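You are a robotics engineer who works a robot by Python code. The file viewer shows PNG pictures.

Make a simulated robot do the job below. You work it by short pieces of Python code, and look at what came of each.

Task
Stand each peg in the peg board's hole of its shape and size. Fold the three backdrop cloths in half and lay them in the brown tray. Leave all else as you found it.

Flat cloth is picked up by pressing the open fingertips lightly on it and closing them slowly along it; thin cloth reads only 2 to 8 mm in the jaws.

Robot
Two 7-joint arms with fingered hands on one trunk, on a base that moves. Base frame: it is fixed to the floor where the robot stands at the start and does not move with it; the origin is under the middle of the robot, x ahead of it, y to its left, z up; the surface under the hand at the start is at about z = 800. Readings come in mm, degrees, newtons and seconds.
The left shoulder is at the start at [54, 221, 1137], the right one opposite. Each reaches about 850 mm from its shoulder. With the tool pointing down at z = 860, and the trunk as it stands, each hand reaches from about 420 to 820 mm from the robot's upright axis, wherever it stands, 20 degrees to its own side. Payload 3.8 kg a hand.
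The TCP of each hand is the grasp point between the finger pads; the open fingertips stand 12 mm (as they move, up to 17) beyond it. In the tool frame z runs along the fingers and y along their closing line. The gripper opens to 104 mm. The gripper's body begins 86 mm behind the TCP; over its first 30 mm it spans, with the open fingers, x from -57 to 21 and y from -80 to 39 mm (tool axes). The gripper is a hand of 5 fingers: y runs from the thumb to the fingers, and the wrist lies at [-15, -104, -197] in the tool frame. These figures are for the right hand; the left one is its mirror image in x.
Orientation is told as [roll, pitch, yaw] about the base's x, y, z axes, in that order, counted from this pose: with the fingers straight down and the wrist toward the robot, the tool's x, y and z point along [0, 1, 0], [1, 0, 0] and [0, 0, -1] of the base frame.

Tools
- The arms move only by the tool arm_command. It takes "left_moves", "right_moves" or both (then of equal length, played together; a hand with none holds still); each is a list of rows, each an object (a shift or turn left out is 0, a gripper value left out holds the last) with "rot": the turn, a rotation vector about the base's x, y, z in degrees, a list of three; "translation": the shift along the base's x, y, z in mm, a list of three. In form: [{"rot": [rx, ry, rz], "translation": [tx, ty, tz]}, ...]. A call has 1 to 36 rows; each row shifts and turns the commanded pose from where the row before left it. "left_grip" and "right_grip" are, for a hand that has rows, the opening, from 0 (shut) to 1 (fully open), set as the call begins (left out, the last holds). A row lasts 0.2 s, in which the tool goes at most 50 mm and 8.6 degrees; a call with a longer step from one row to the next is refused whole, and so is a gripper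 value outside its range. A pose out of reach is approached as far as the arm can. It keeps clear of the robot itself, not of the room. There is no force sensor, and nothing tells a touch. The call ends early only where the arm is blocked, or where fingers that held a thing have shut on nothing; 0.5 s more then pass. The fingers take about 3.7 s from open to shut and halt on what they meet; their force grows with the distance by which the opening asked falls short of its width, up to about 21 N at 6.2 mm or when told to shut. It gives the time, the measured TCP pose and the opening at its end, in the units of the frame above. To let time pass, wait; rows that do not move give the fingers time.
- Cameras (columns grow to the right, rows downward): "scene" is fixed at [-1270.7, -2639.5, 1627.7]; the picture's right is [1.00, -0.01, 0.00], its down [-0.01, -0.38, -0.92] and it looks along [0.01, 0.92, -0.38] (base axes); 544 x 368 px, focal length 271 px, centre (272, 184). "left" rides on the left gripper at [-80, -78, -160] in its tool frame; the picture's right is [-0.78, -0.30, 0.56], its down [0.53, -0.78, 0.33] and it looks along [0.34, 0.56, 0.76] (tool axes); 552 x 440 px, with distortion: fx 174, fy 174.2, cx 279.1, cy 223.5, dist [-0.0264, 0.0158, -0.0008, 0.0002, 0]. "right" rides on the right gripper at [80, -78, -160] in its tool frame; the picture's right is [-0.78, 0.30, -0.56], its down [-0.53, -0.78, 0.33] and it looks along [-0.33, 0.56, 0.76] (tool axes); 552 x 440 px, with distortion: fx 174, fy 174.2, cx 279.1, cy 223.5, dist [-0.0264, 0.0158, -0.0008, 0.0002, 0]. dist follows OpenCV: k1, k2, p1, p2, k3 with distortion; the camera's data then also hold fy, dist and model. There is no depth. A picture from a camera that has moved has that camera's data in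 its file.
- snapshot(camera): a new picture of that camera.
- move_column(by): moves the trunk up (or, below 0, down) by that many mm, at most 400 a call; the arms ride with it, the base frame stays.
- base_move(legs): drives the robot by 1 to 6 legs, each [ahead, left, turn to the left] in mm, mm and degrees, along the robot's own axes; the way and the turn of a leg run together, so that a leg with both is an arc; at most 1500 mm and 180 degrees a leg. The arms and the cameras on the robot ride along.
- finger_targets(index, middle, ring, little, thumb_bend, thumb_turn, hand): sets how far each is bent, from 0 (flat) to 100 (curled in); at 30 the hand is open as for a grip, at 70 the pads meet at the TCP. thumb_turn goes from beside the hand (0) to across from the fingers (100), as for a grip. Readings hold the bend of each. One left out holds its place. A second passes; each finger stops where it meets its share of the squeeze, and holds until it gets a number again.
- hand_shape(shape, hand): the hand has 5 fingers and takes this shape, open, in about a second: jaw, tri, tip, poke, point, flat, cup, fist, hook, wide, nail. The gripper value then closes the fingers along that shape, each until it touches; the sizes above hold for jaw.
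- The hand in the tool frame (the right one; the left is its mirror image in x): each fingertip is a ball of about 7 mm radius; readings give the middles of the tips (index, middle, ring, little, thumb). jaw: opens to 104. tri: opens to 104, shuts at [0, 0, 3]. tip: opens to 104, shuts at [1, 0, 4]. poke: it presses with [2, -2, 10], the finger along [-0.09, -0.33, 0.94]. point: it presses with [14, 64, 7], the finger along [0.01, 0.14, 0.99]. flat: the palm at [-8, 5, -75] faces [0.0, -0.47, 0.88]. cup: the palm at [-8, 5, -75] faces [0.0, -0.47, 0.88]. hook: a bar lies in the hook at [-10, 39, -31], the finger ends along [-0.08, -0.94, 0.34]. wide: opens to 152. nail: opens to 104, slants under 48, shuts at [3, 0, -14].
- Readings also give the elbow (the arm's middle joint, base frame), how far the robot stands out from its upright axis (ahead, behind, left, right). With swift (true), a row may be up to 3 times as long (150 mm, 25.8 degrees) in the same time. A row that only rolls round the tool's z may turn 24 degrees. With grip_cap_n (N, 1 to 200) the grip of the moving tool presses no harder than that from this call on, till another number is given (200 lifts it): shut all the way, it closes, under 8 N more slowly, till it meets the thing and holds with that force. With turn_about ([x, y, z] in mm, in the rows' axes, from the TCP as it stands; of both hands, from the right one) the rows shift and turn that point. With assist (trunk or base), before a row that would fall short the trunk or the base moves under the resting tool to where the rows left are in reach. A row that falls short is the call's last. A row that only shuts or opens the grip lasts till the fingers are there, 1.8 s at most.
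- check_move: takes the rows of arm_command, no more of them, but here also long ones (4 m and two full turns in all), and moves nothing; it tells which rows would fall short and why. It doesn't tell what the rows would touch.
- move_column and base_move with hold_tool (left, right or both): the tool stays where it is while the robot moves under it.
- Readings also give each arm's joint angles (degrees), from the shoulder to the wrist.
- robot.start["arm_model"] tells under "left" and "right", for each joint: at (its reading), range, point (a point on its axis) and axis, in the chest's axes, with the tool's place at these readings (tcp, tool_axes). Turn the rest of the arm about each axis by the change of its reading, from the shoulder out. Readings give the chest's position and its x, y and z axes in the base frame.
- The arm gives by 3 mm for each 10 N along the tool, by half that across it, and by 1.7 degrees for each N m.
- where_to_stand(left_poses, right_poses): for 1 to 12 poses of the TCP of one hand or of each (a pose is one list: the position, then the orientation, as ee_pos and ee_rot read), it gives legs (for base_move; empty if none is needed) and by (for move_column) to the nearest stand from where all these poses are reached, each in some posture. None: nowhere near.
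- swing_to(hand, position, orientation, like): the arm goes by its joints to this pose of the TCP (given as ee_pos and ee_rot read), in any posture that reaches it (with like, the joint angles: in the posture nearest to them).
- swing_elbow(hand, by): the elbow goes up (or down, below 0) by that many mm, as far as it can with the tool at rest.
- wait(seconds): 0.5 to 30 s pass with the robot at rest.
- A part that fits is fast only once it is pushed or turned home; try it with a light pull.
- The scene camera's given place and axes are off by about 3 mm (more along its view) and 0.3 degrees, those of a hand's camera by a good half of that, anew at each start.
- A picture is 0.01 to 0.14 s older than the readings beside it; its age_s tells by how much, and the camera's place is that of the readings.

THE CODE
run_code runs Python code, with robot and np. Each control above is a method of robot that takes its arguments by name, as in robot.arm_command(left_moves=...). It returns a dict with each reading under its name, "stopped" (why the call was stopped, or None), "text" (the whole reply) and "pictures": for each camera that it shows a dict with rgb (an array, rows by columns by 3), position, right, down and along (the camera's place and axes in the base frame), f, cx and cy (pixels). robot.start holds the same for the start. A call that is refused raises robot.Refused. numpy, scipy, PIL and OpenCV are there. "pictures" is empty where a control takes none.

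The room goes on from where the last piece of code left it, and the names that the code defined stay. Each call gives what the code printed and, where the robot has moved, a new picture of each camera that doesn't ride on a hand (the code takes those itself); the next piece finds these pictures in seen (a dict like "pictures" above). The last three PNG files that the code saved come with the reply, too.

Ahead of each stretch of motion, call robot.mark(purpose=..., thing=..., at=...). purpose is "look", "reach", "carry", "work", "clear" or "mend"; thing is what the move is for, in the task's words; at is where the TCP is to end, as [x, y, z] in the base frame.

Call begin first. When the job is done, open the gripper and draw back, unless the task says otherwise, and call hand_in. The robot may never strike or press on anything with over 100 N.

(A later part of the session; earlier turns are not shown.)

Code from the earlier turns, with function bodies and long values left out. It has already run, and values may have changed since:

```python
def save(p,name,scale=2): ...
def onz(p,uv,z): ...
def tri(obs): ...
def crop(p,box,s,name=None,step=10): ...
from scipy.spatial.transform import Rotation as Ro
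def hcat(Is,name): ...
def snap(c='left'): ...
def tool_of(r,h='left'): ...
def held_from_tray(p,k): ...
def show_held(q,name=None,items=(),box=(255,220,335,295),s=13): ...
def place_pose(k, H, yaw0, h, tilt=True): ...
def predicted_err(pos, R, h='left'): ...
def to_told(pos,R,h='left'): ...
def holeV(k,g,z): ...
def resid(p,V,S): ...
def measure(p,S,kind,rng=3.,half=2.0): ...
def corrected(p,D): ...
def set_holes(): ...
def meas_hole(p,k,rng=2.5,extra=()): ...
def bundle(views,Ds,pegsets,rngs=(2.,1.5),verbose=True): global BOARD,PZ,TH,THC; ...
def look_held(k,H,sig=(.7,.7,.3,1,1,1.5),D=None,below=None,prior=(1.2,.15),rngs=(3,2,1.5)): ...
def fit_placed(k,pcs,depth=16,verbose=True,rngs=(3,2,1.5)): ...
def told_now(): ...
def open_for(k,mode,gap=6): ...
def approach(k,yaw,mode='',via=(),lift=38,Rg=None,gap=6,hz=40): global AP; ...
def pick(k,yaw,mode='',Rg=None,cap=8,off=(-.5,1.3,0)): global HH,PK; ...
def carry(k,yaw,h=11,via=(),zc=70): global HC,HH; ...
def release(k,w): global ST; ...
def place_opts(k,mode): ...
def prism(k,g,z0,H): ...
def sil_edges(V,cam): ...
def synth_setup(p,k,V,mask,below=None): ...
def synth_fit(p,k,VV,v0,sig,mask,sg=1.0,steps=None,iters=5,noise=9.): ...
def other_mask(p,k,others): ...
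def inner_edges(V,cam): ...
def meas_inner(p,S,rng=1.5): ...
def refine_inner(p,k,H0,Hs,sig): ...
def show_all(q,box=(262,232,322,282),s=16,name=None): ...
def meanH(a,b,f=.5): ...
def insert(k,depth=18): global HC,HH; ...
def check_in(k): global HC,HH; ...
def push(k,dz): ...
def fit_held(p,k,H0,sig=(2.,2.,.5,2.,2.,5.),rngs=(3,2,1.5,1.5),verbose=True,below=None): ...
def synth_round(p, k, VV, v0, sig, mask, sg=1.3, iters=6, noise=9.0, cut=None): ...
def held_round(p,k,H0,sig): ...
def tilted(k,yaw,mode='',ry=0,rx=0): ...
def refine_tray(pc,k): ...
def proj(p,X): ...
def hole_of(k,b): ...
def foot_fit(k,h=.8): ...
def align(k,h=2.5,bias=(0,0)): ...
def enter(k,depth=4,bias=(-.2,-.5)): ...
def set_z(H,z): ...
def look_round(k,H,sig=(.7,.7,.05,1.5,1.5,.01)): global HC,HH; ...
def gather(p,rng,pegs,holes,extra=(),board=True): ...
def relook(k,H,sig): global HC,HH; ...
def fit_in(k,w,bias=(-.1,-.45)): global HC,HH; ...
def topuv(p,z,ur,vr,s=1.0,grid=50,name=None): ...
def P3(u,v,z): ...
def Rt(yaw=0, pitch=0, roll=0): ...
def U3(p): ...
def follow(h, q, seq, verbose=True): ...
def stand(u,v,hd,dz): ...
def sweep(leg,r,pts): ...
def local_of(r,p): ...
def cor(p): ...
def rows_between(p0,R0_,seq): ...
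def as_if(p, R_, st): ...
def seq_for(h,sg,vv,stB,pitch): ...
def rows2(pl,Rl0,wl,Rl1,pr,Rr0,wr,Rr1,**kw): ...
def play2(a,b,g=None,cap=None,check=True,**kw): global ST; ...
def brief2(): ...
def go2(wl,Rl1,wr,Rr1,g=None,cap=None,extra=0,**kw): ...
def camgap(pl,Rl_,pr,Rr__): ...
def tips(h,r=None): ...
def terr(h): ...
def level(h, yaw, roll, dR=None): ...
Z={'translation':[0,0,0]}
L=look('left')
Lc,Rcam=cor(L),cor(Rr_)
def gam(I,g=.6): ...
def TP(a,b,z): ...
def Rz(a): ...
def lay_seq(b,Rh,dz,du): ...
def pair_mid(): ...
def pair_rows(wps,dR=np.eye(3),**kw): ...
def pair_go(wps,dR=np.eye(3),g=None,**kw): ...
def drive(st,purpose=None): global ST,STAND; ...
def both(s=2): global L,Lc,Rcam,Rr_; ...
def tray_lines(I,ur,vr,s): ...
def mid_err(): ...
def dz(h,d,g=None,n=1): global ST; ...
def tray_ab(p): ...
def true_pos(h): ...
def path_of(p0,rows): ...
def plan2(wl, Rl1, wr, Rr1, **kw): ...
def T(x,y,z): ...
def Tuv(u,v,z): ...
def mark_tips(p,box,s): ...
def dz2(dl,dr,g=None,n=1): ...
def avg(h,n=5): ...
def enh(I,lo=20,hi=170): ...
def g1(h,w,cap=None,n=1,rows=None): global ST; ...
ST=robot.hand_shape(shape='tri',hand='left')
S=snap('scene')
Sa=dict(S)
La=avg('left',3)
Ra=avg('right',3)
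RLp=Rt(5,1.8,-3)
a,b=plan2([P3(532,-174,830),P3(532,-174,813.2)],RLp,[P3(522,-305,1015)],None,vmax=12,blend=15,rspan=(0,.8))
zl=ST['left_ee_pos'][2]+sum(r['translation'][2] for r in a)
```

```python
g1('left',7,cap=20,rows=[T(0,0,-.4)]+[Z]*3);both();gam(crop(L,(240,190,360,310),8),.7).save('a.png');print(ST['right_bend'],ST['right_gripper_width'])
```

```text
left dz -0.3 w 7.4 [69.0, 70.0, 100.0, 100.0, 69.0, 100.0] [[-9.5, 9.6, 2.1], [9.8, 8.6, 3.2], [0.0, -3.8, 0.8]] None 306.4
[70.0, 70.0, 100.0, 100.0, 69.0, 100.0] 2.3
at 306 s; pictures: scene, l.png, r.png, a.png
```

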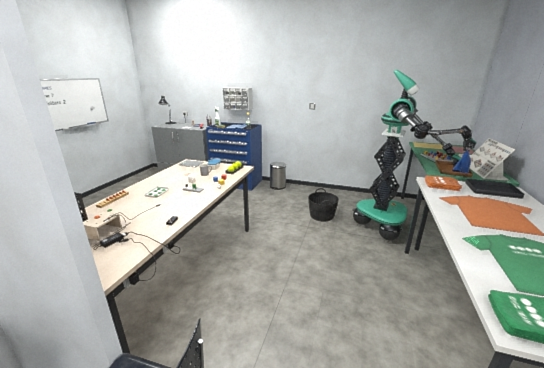

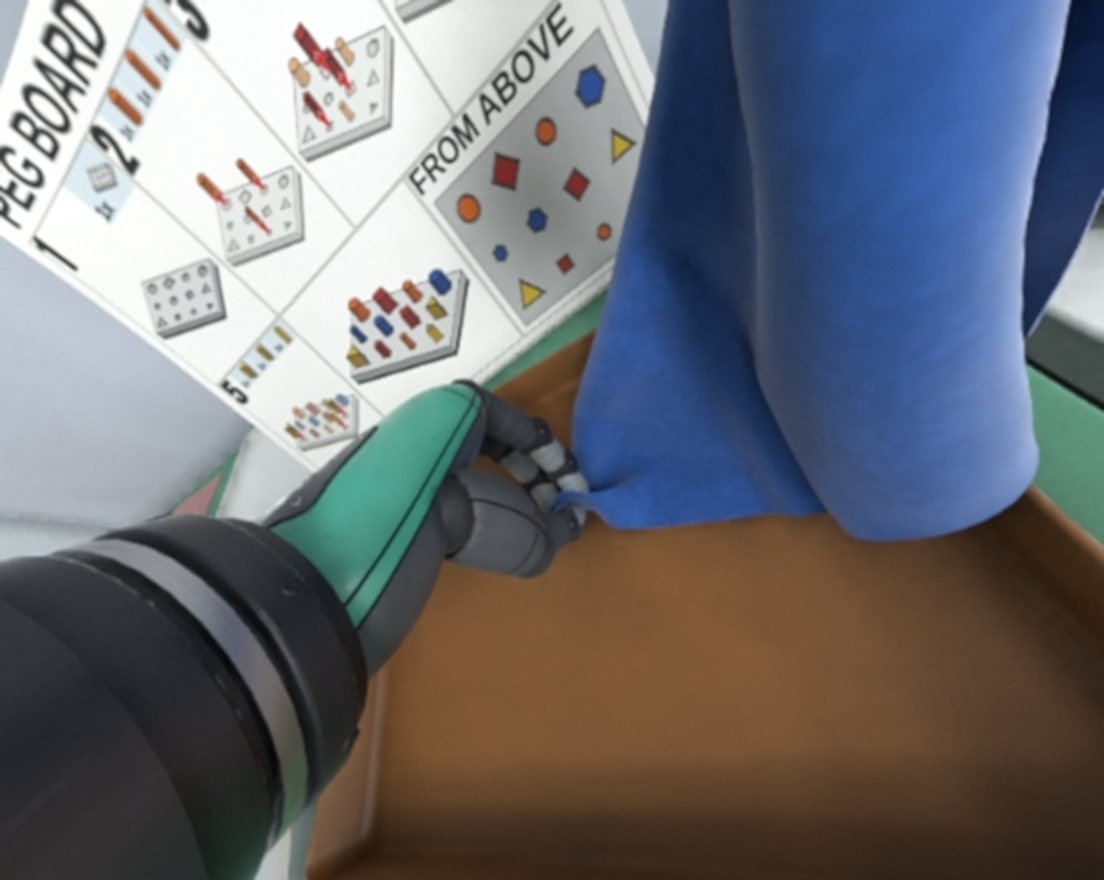

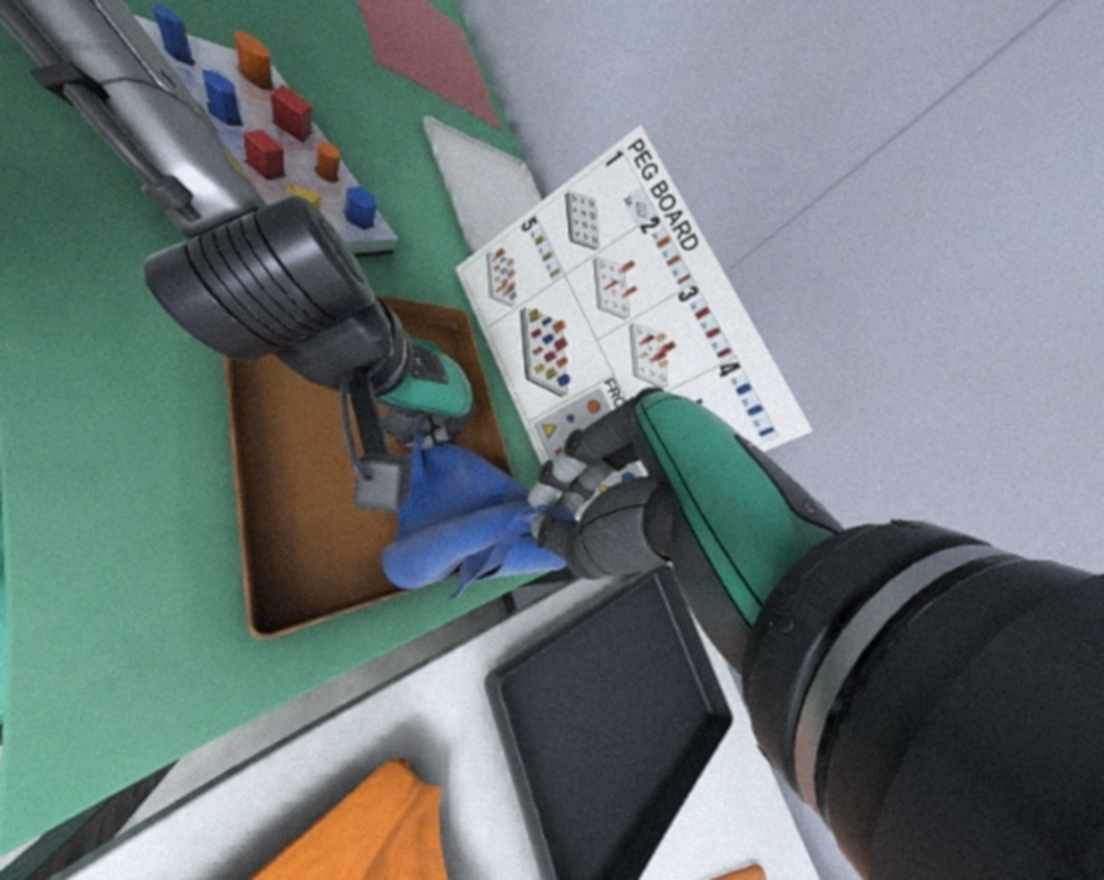

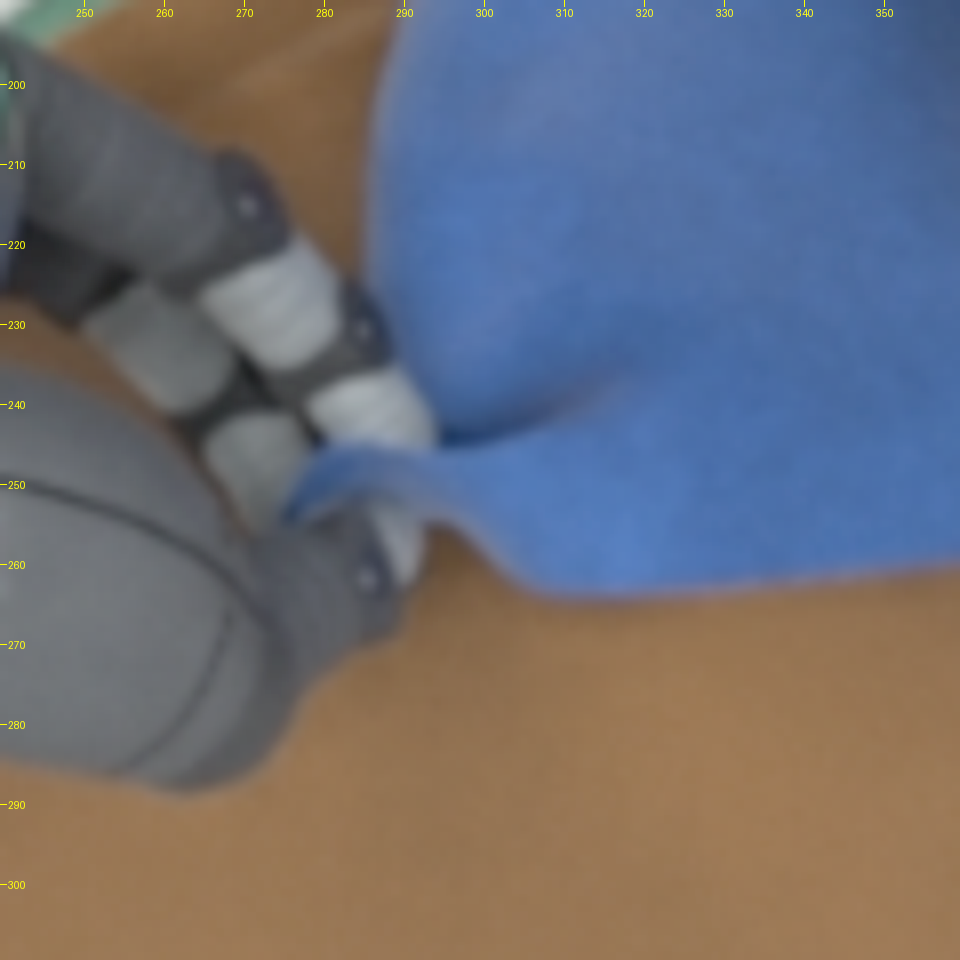

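```python
g1('left',0,cap=10,n=1)
a,b=plan2([TP(25,0,900),TP(88,-22,1048)],Rt(-42,1.8,-3),[TP(-30,-190,1045),TP(-130,-240,1048)],Rt(45,1.5,0),vmax=20)
robot.mark(purpose='mend',thing='blue backdrop cloth',at=[float(v) for v in TP(88,-22,1048)])
play2(a,b);both();S=snap('scene');crop(S,(400,90,500,190),9,'s.png');
```

```text
left dz 0.3 w 6.6 [69.0, 70.0, 100.0, 100.0, 68.0, 100.0] [[-8.3, 9.3, 3.1], [8.6, 9.6, 3.5], [-1.0, -5.3, 0.5]] None 306.8
span [240. 239. 236. 233. 233. 233. 234. 236. 240. 246. 255. 266. 279. 294. 304. 308.]
left uvz [ 605.1 -192.8 1053.2] rpy [-3.2, -1.7, -60.8] w 5.1 q [ 70.  11. -68.  63.  54. -58.  19.] elb [ 345.  165. 1228.] bend [69.0, 70.0, 100.0, 100.0, 68.0, 100.0]
right uvz [ 366.4 -400.3 1044.8] rpy [0.0, -1.4, 26.3] w 2.3 q [ 28.  79. -35. 108. 102. -55. -41.] elb [ -26. -528. 1267.] bend [70.0, 70.0, 100.0, 100.0, 69.0, 100.0]
t 310.2 chest z 1322.0 out [670.0, 380.0, 330.0, 570.0]
at 311 s; pictures: scene, l.png, r.png, s.png
```

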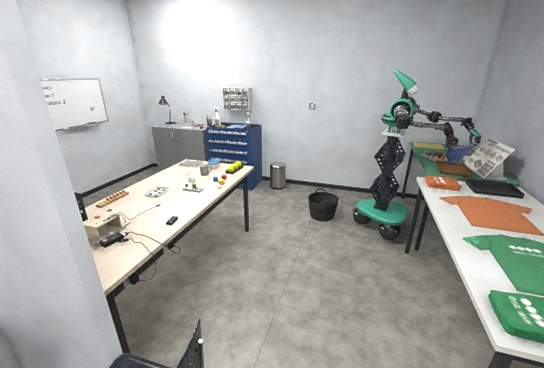

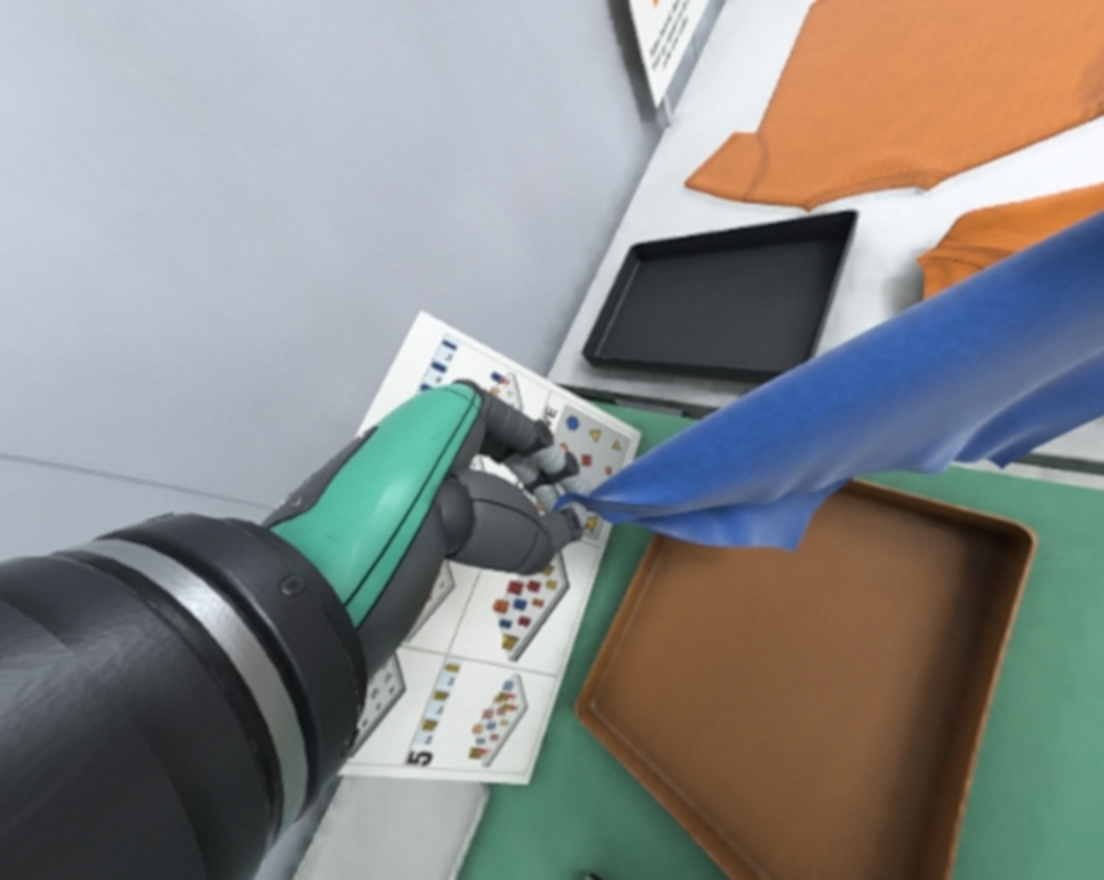

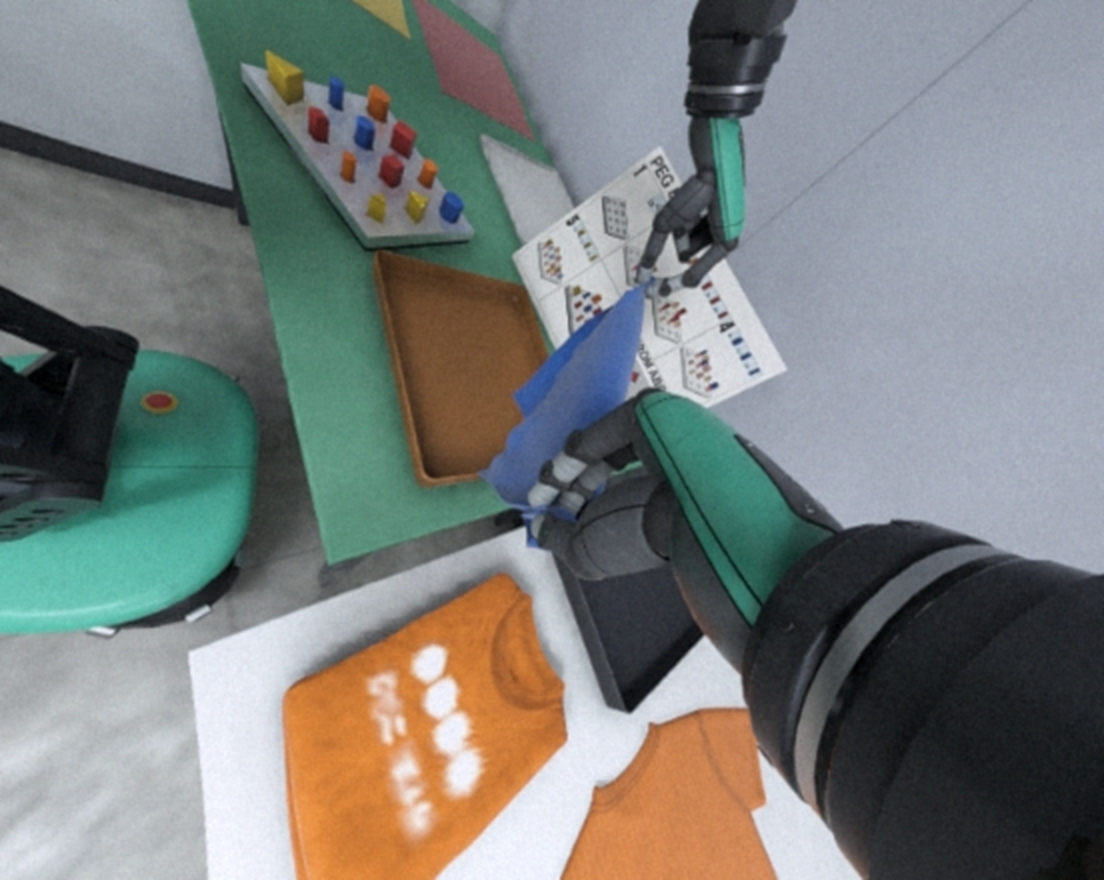

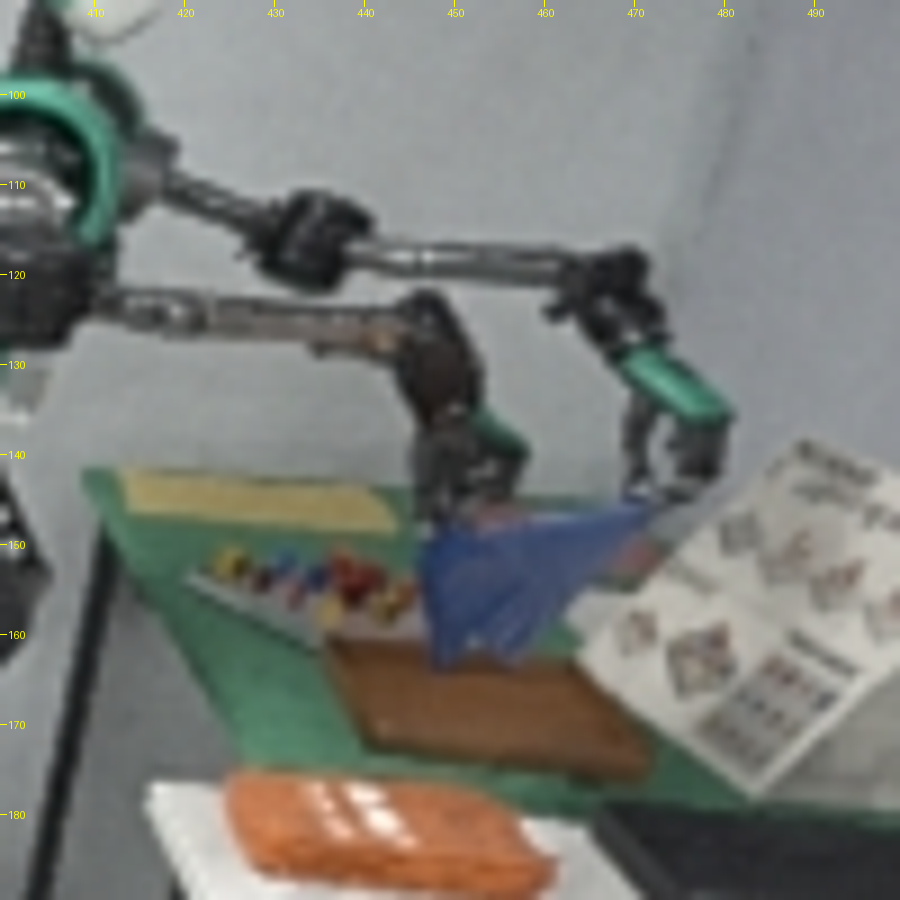

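```python
La,Ra=avg('left',4),avg('right',4)
gam(crop(La,(270,150,552,290),5),.6).save('a.png');gam(crop(Ra,(225,130,335,280),8),.7).save('b.png')
for a_,b_ in[((793,548),(514,395)),((1003,466),(483,474)),((940,473),(506,445))]:
    X_,r_=tri([(La,np.array(a_)/2-.25),(Ra,np.array(b_)/2-.25)]);print(U3(X_).round(),tray_ab(X_).round(),r_,[round(np.linalg.norm(X_-true_pos(h))) for h in('left','right')])
```

```text
[ 505. -240.  868.] [ -3. -74. 868.] [array([0.2, 0.3]), array([0.2, 0.1])] [206, 275]
[ 417. -333.  887.] [ -84. -173.  887.] [array([-1.5, -1.7]), array([-1. , -0.6])] [280, 179]
[ 444. -312.  905.] [ -58. -151.  905.] [array([-0.8, -1. ]), array([-0.6, -0.3])] [242, 182]
at 311 s; pictures: a.png, b.png
```

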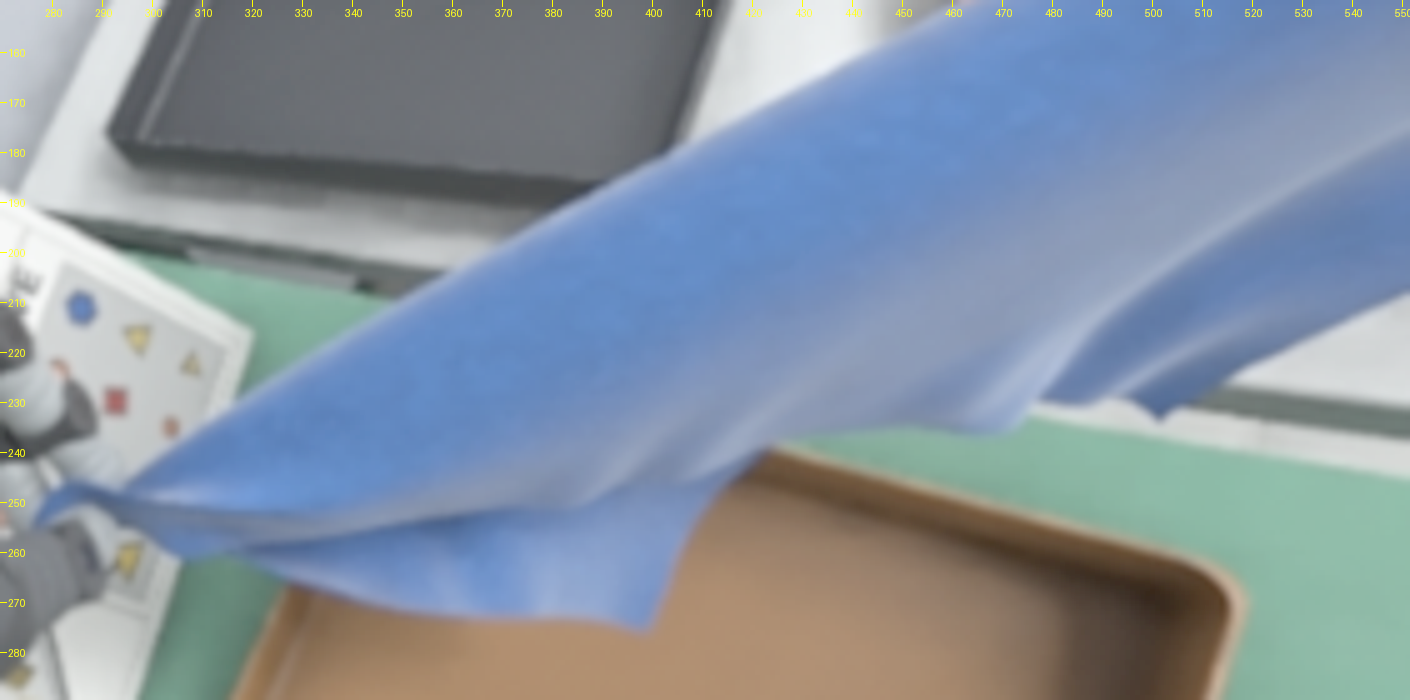

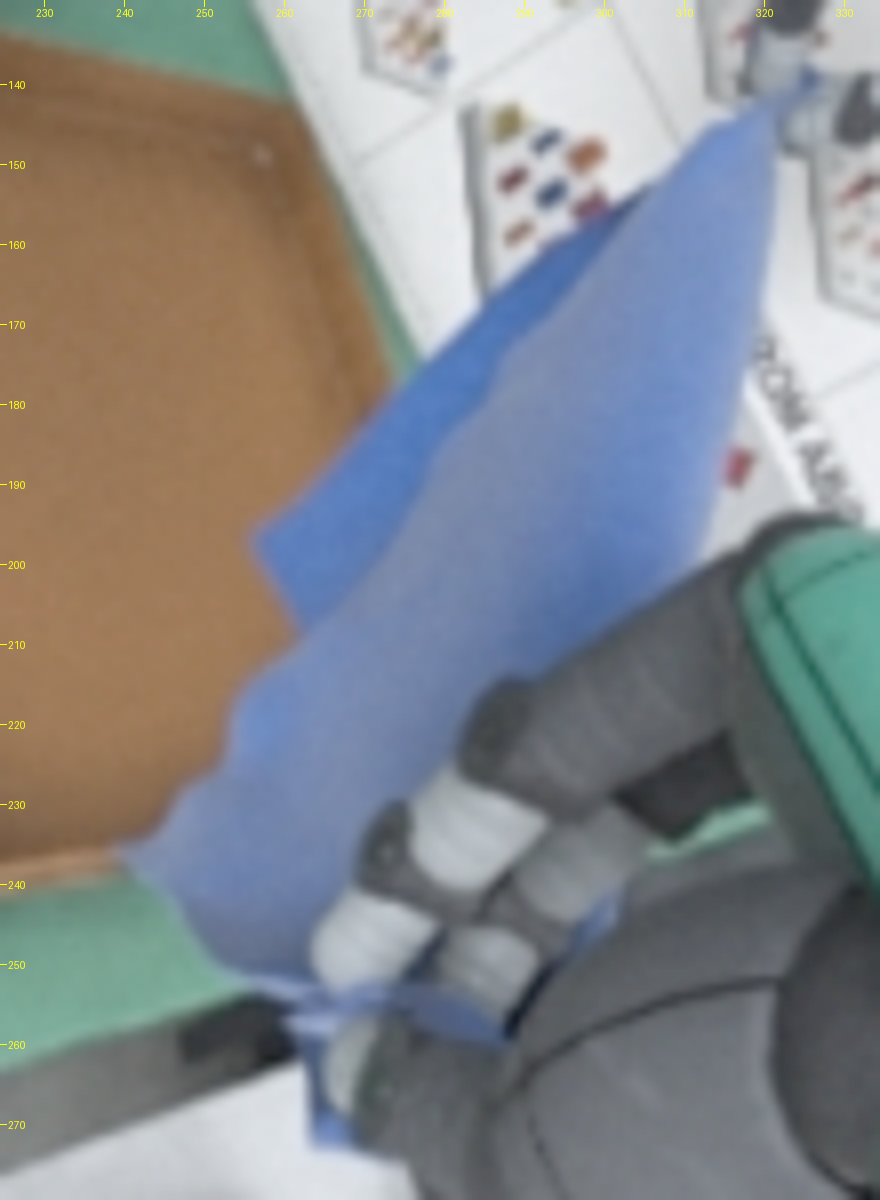

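```python
wl=[TP(108,-32,990),TP(52,22,976),TP(0,74,922),TP(-48,122,845)]
wr=[TP(-110,-248,992),TP(-150,-205,982),TP(-178,-170,945),TP(-195,-135,900)]
def paired_rows(wl,wr,Rl1=None,Rr1=None,vmax=18,smooth=2,rspan=(0,1)):
    # both hands pass their waypoints at the same time; true positions
    X=np.c_[np.array([true_pos('left')]+list(wl)),np.array([true_pos('right')]+list(wr))]
    for _ in range(smooth):
        Y=[X[0]]
        for i in range(len(X)-1):
            if i>0:Y.append(.75*X[i]+.25*X[i+1])
            if i<len(X)-2:Y.append(.25*X[i]+.75*X[i+1])
        X=np.array(Y+[X[-1]])
    d=np.diff(X,axis=0);s=np.r_[0,np.cumsum(np.maximum(np.linalg.norm(d[:,:3],axis=1),np.linalg.norm(d[:,3:],axis=1))+1e-9)]
    rv=[Ro.from_matrix((R1 if R1 is not None else tool_of(ST,h)[1])@tool_of(ST,h)[1].T).as_rotvec(degrees=True) for h,R1 in(('left',Rl1),('right',Rr1))]
    for n in range(2,37):
        w=np.ones(n)
        if n>=3:w[0]=.5;w[-1]=.4
        if n>=6:w[0]=.35;w[1]=.75;w[-1]=.25;w[-2]=.6
        f=np.r_[0,np.cumsum(w)]/w.sum();g=np.clip((f-rspan[0])/(rspan[1]-rspan[0]),0,1)
        if np.diff(f).max()*s[-1]<=vmax and np.diff(g).max()*max(np.linalg.norm(r) for r in rv)<=7.5:break
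    else:raise ValueError('too long')
    Pp=np.stack([np.interp(f*s[-1],s,X[:,i]) for i in range(6)],1);print('span',np.linalg.norm(Pp[:,:3]-Pp[:,3:],axis=1).round())
    return [[{'translation':[float(v) for v in t],'rot':[float(v) for v in rv[k]*q]} for t,q in zip(np.diff(Pp[:,3*k:3*k+3],axis=0),np.diff(g))] for k in(0,1)]
a,b=paired_rows(wl,wr,Rt(-45,1.8,-3),Rt(48,1.5,0))
robot.mark(purpose='mend',thing='blue backdrop cloth',at=[float(v) for v in wl[-1]])
play2(a,b);both()
ur,vr=(260,660),(-350,20)
hcat([gam(tray_lines(topuv(p,806,ur,vr,2.2),ur,vr,2.2),.7) for p in(Lc,Rcam)],'t.png')
```

```text
span [311. 310. 310. 308. 307. 306. 305. 304. 304. 303. 303. 303. 303. 302. 302. 301. 301. 301. 301. 301. 301.]
left uvz [476.3 -41.7 854. ] rpy [-3.2, -1.9, -63.5] w 5.1 q [ 42.  42. -74.  95.  36. -39.  31.] elb [ 263.  329. 1147.] bend [69.0, 70.0, 100.0, 100.0, 68.0, 100.0]
right uvz [ 307.8 -291.3  898.8] rpy [-0.2, -1.5, 29.5] w 2.3 q [ 16.  72. -49. 116.  77. -35. -30.] elb [ -30. -515. 1217.] bend [70.0, 70.0, 100.0, 100.0, 69.0, 100.0]
t 315.1 chest z 1320.9 out [510.0, 380.0, 470.0, 560.0]
at 315 s; pictures: scene, l.png, r.png, t.png
```

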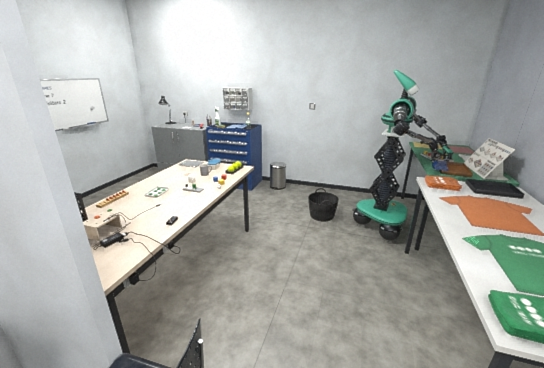

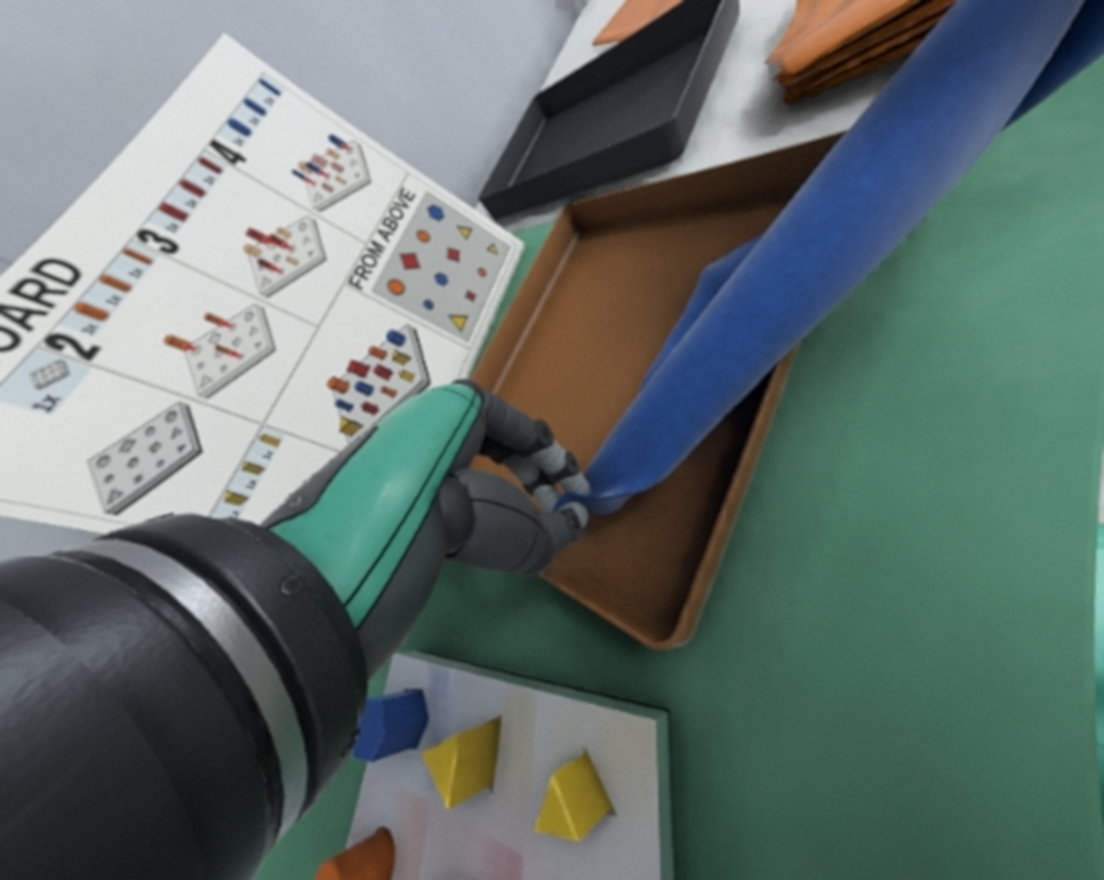

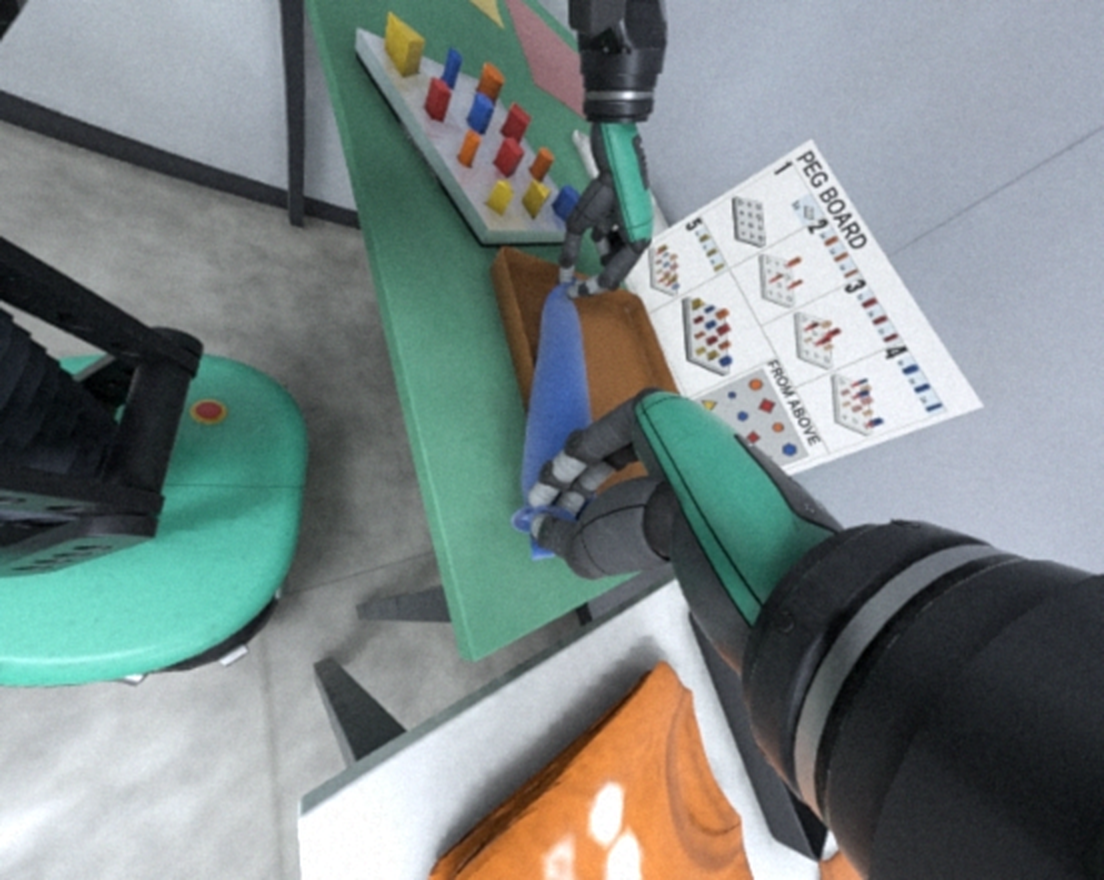

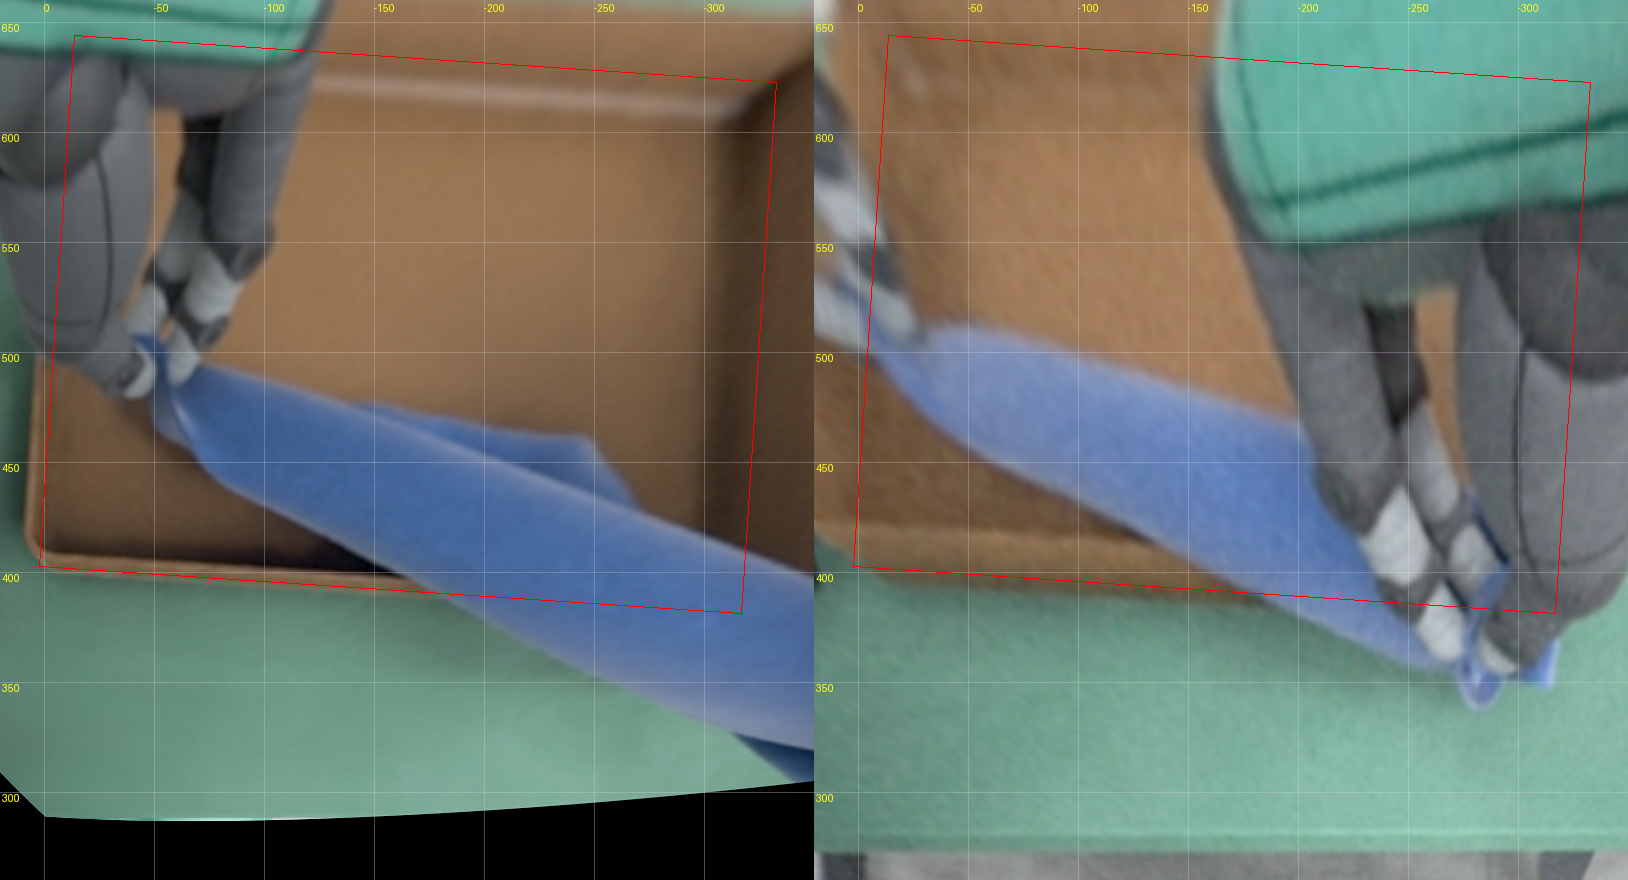

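```python
La=avg('left',4);gam(crop(La,(300,90,420,220),8),.55).save('a.png')
print([U3(onz(La,np.array(q,float),806)).round() for q in((352,134),(378,119),(330,176))])
```

```text
[array([ 461., -246.,  806.]), array([ 431., -268.,  806.]), array([ 471., -171.,  806.])]
at 315 s; pictures: a.png
```

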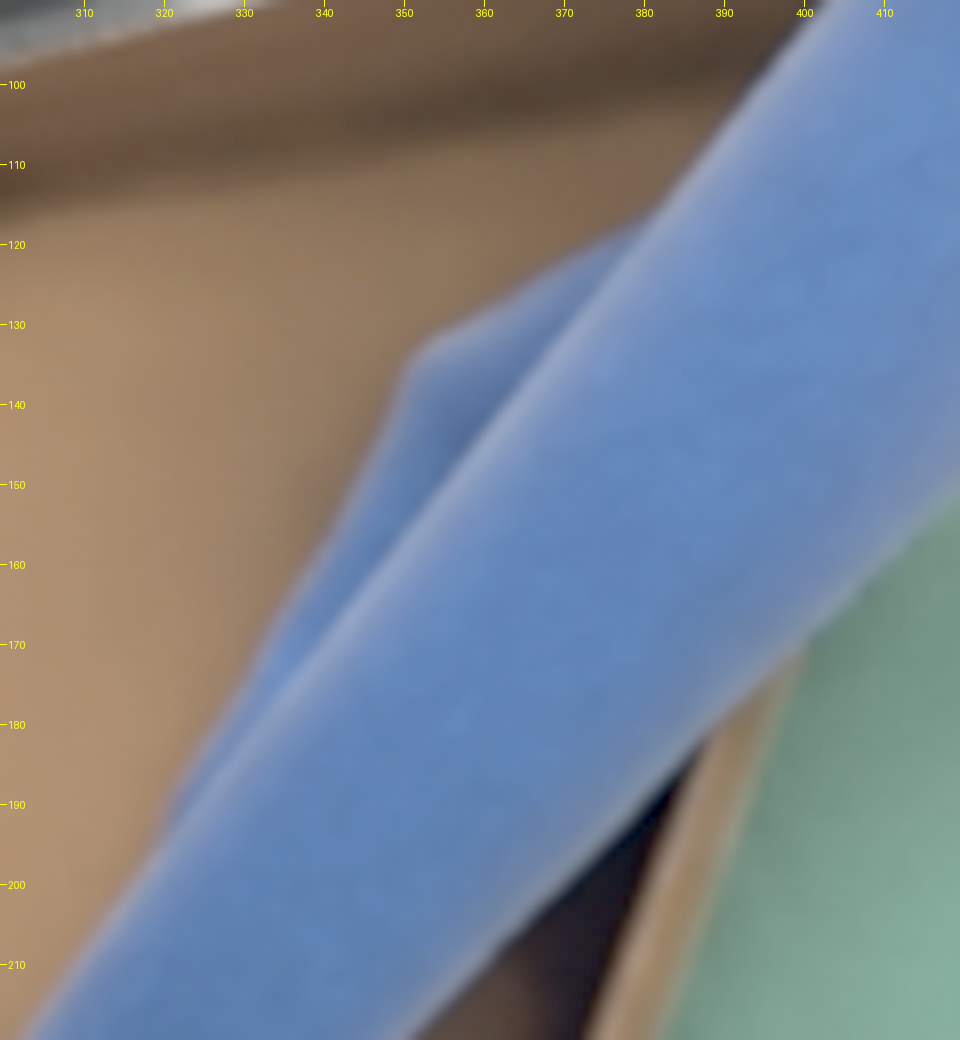

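```python
a,b=paired_rows([TP(-44,120,846)],[TP(-180,-135,870)],vmax=14)
play2(a+[Z]*2,b+[Z]*2,g=(None,None))
a,b=paired_rows([TP(-30,122,846),TP(20,126,846),TP(62,128,846)],[TP(-176,-135,910),TP(-110,-110,915),TP(-35,-75,895)],Rt(-55,1.8,-3),Rt(55,1.5,0),vmax=16)
play2([Z]*3+a,[Z]*3+b,g=(None,30));La,Ra=avg('left',3),avg('right',3);save(La,'l.png');save(Ra,'r.png')
hcat([gam(tray_lines(topuv(p,806,ur,vr,2.2),ur,vr,2.2),.7) for p in(La,Ra)],'t.png')
```

```text
span [299. 297. 294. 291. 290.]
left uvz [483.7 -43.2 852.2] rpy [-3.2, -1.8, -63.6] w 5.1 q [ 42.  41. -74.  93.  38. -38.  29.] elb [ 266.  324. 1147.] bend [69.0, 70.0, 100.0, 100.0, 68.0, 100.0]
right uvz [ 323.5 -291.6  867.6] rpy [-0.2, -1.5, 29.6] w 2.3 q [ 17.  65. -50. 109.  77. -36. -35.] elb [ -18. -502. 1189.] bend [70.0, 70.0, 100.0, 100.0, 69.0, 100.0]
t 316.4 chest z 1320.9 out [520.0, 380.0, 460.0, 550.0] 
span [289. 291. 294. 298. 296. 291. 286. 279. 272. 264. 255. 246. 238. 232. 230.]
left uvz [589.8 -42.3 851.6] rpy [-2.9, -1.9, -73.5] w 5.1 q [ 54.  28. -76.  60.  80. -34. -20.] elb [ 309.  257. 1166.] bend [69.0, 70.0, 100.0, 100.0, 68.0, 100.0]
right uvz [ 471.6 -242.3  892.4] rpy [0.3, -1.4, 35.9] w 28.9 q [ 39.  37. -52.  80.  78. -54. -44.] elb [ 108. -429. 1139.] bend [58.0, 58.0, 95.0, 96.0, 59.0, 100.0]
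t 321.1 chest z 1322.5 out [630.0, 380.0, 400.0, 460.0]
at 321 s; pictures: scene, l.png, r.png, t.png
```

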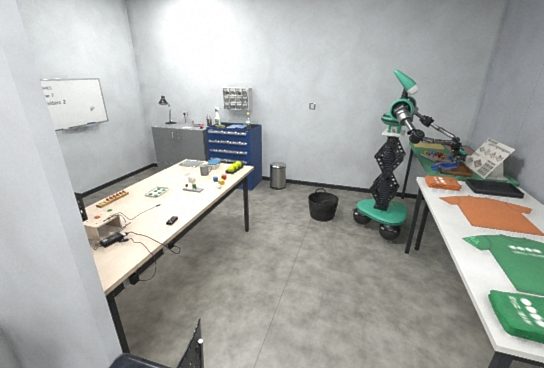

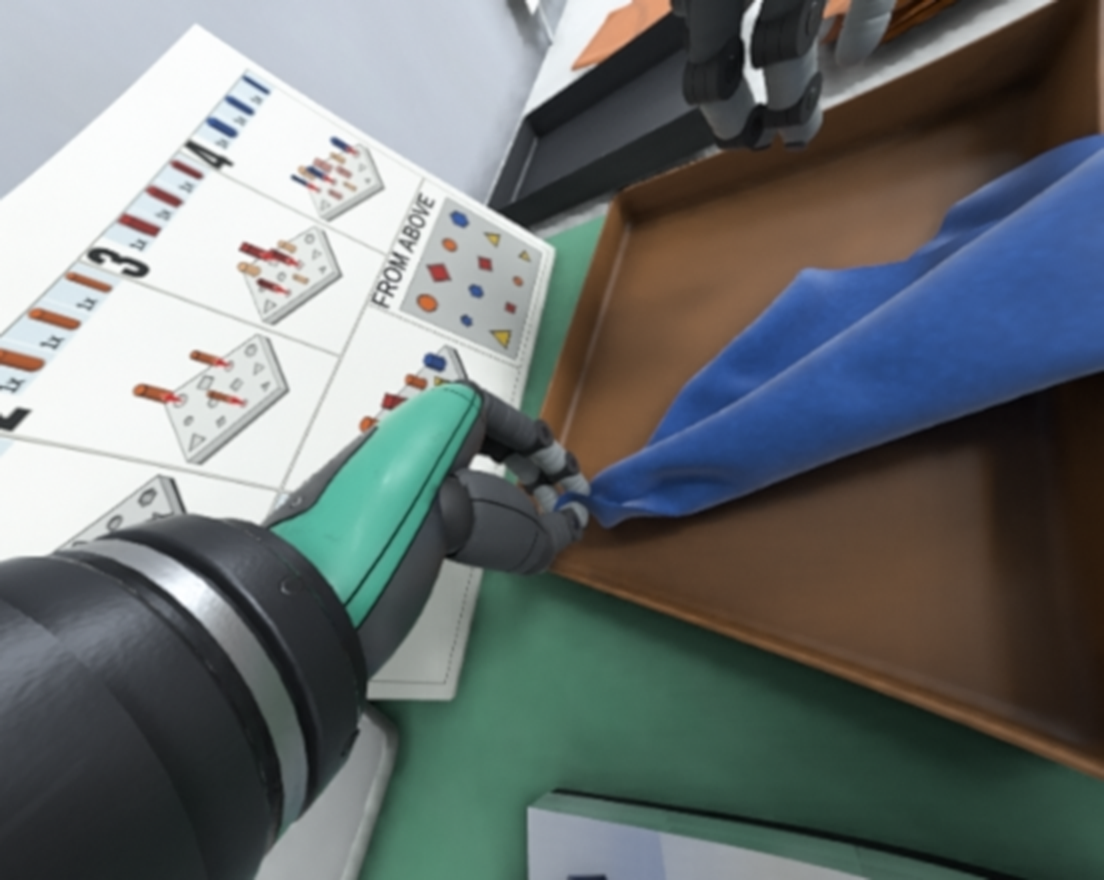

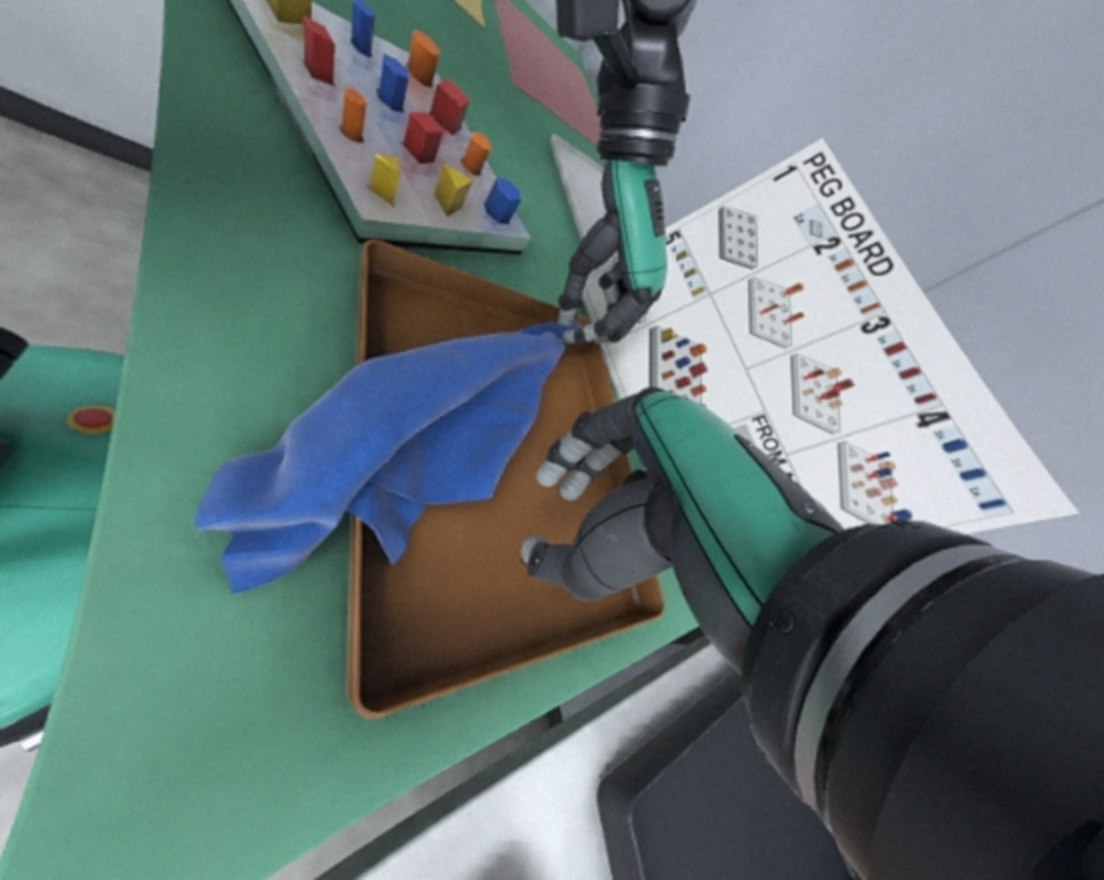

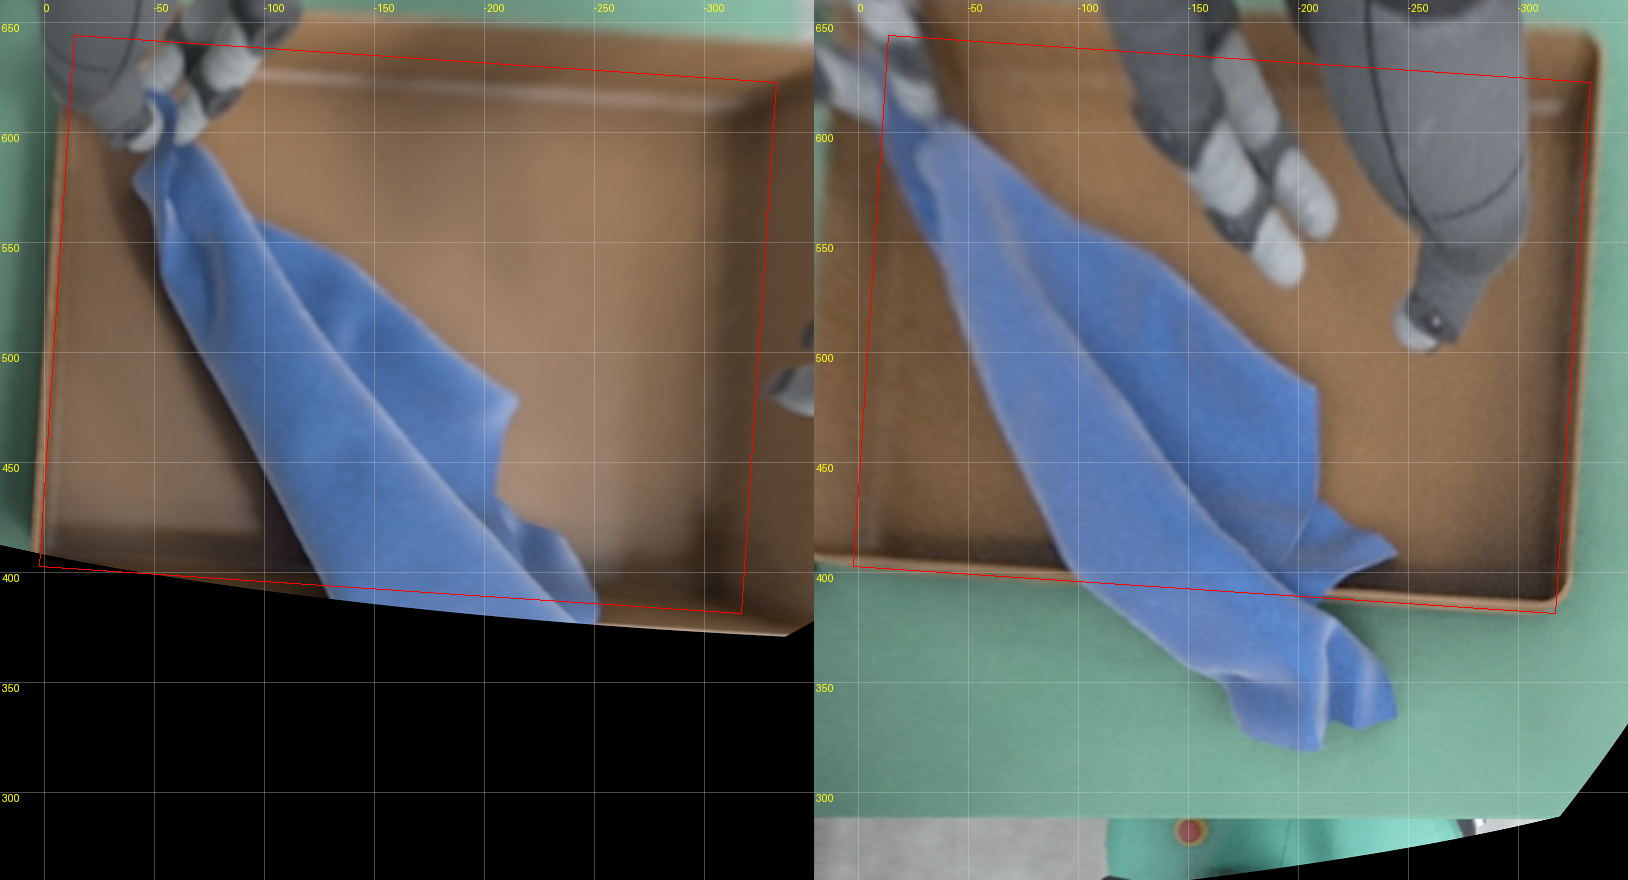

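```python
La,Ra=avg('left',6),avg('right',6)
enh(crop(La,(350,85,500,205),9),20,150).save('a.png');enh(crop(Ra,(165,190,275,290),11),30,190).save('b.png')
for a_,b_ in[((402,134.5),(246.5,249)),((453,130),(214,252)),((475,103),(196,282))]:
    X_,r_=tri([(La,np.array(a_,float)),(Ra,np.array(b_,float))]);print(U3(X_).round(),r_,round(np.linalg.norm(X_-true_pos('left'))))
```

```text
[ 481. -210.  812.] [array([-1.9, -0.6]), array([-1.4, -0.3])] 200
[ 435. -208.  803.] [array([-1.4, -0.2]), array([-0.8, -0.2])] 227
[ 413. -245.  795.] [array([2.4, 0. ]), array([1.5, 0.3])] 270
at 321 s; pictures: a.png, b.png
```

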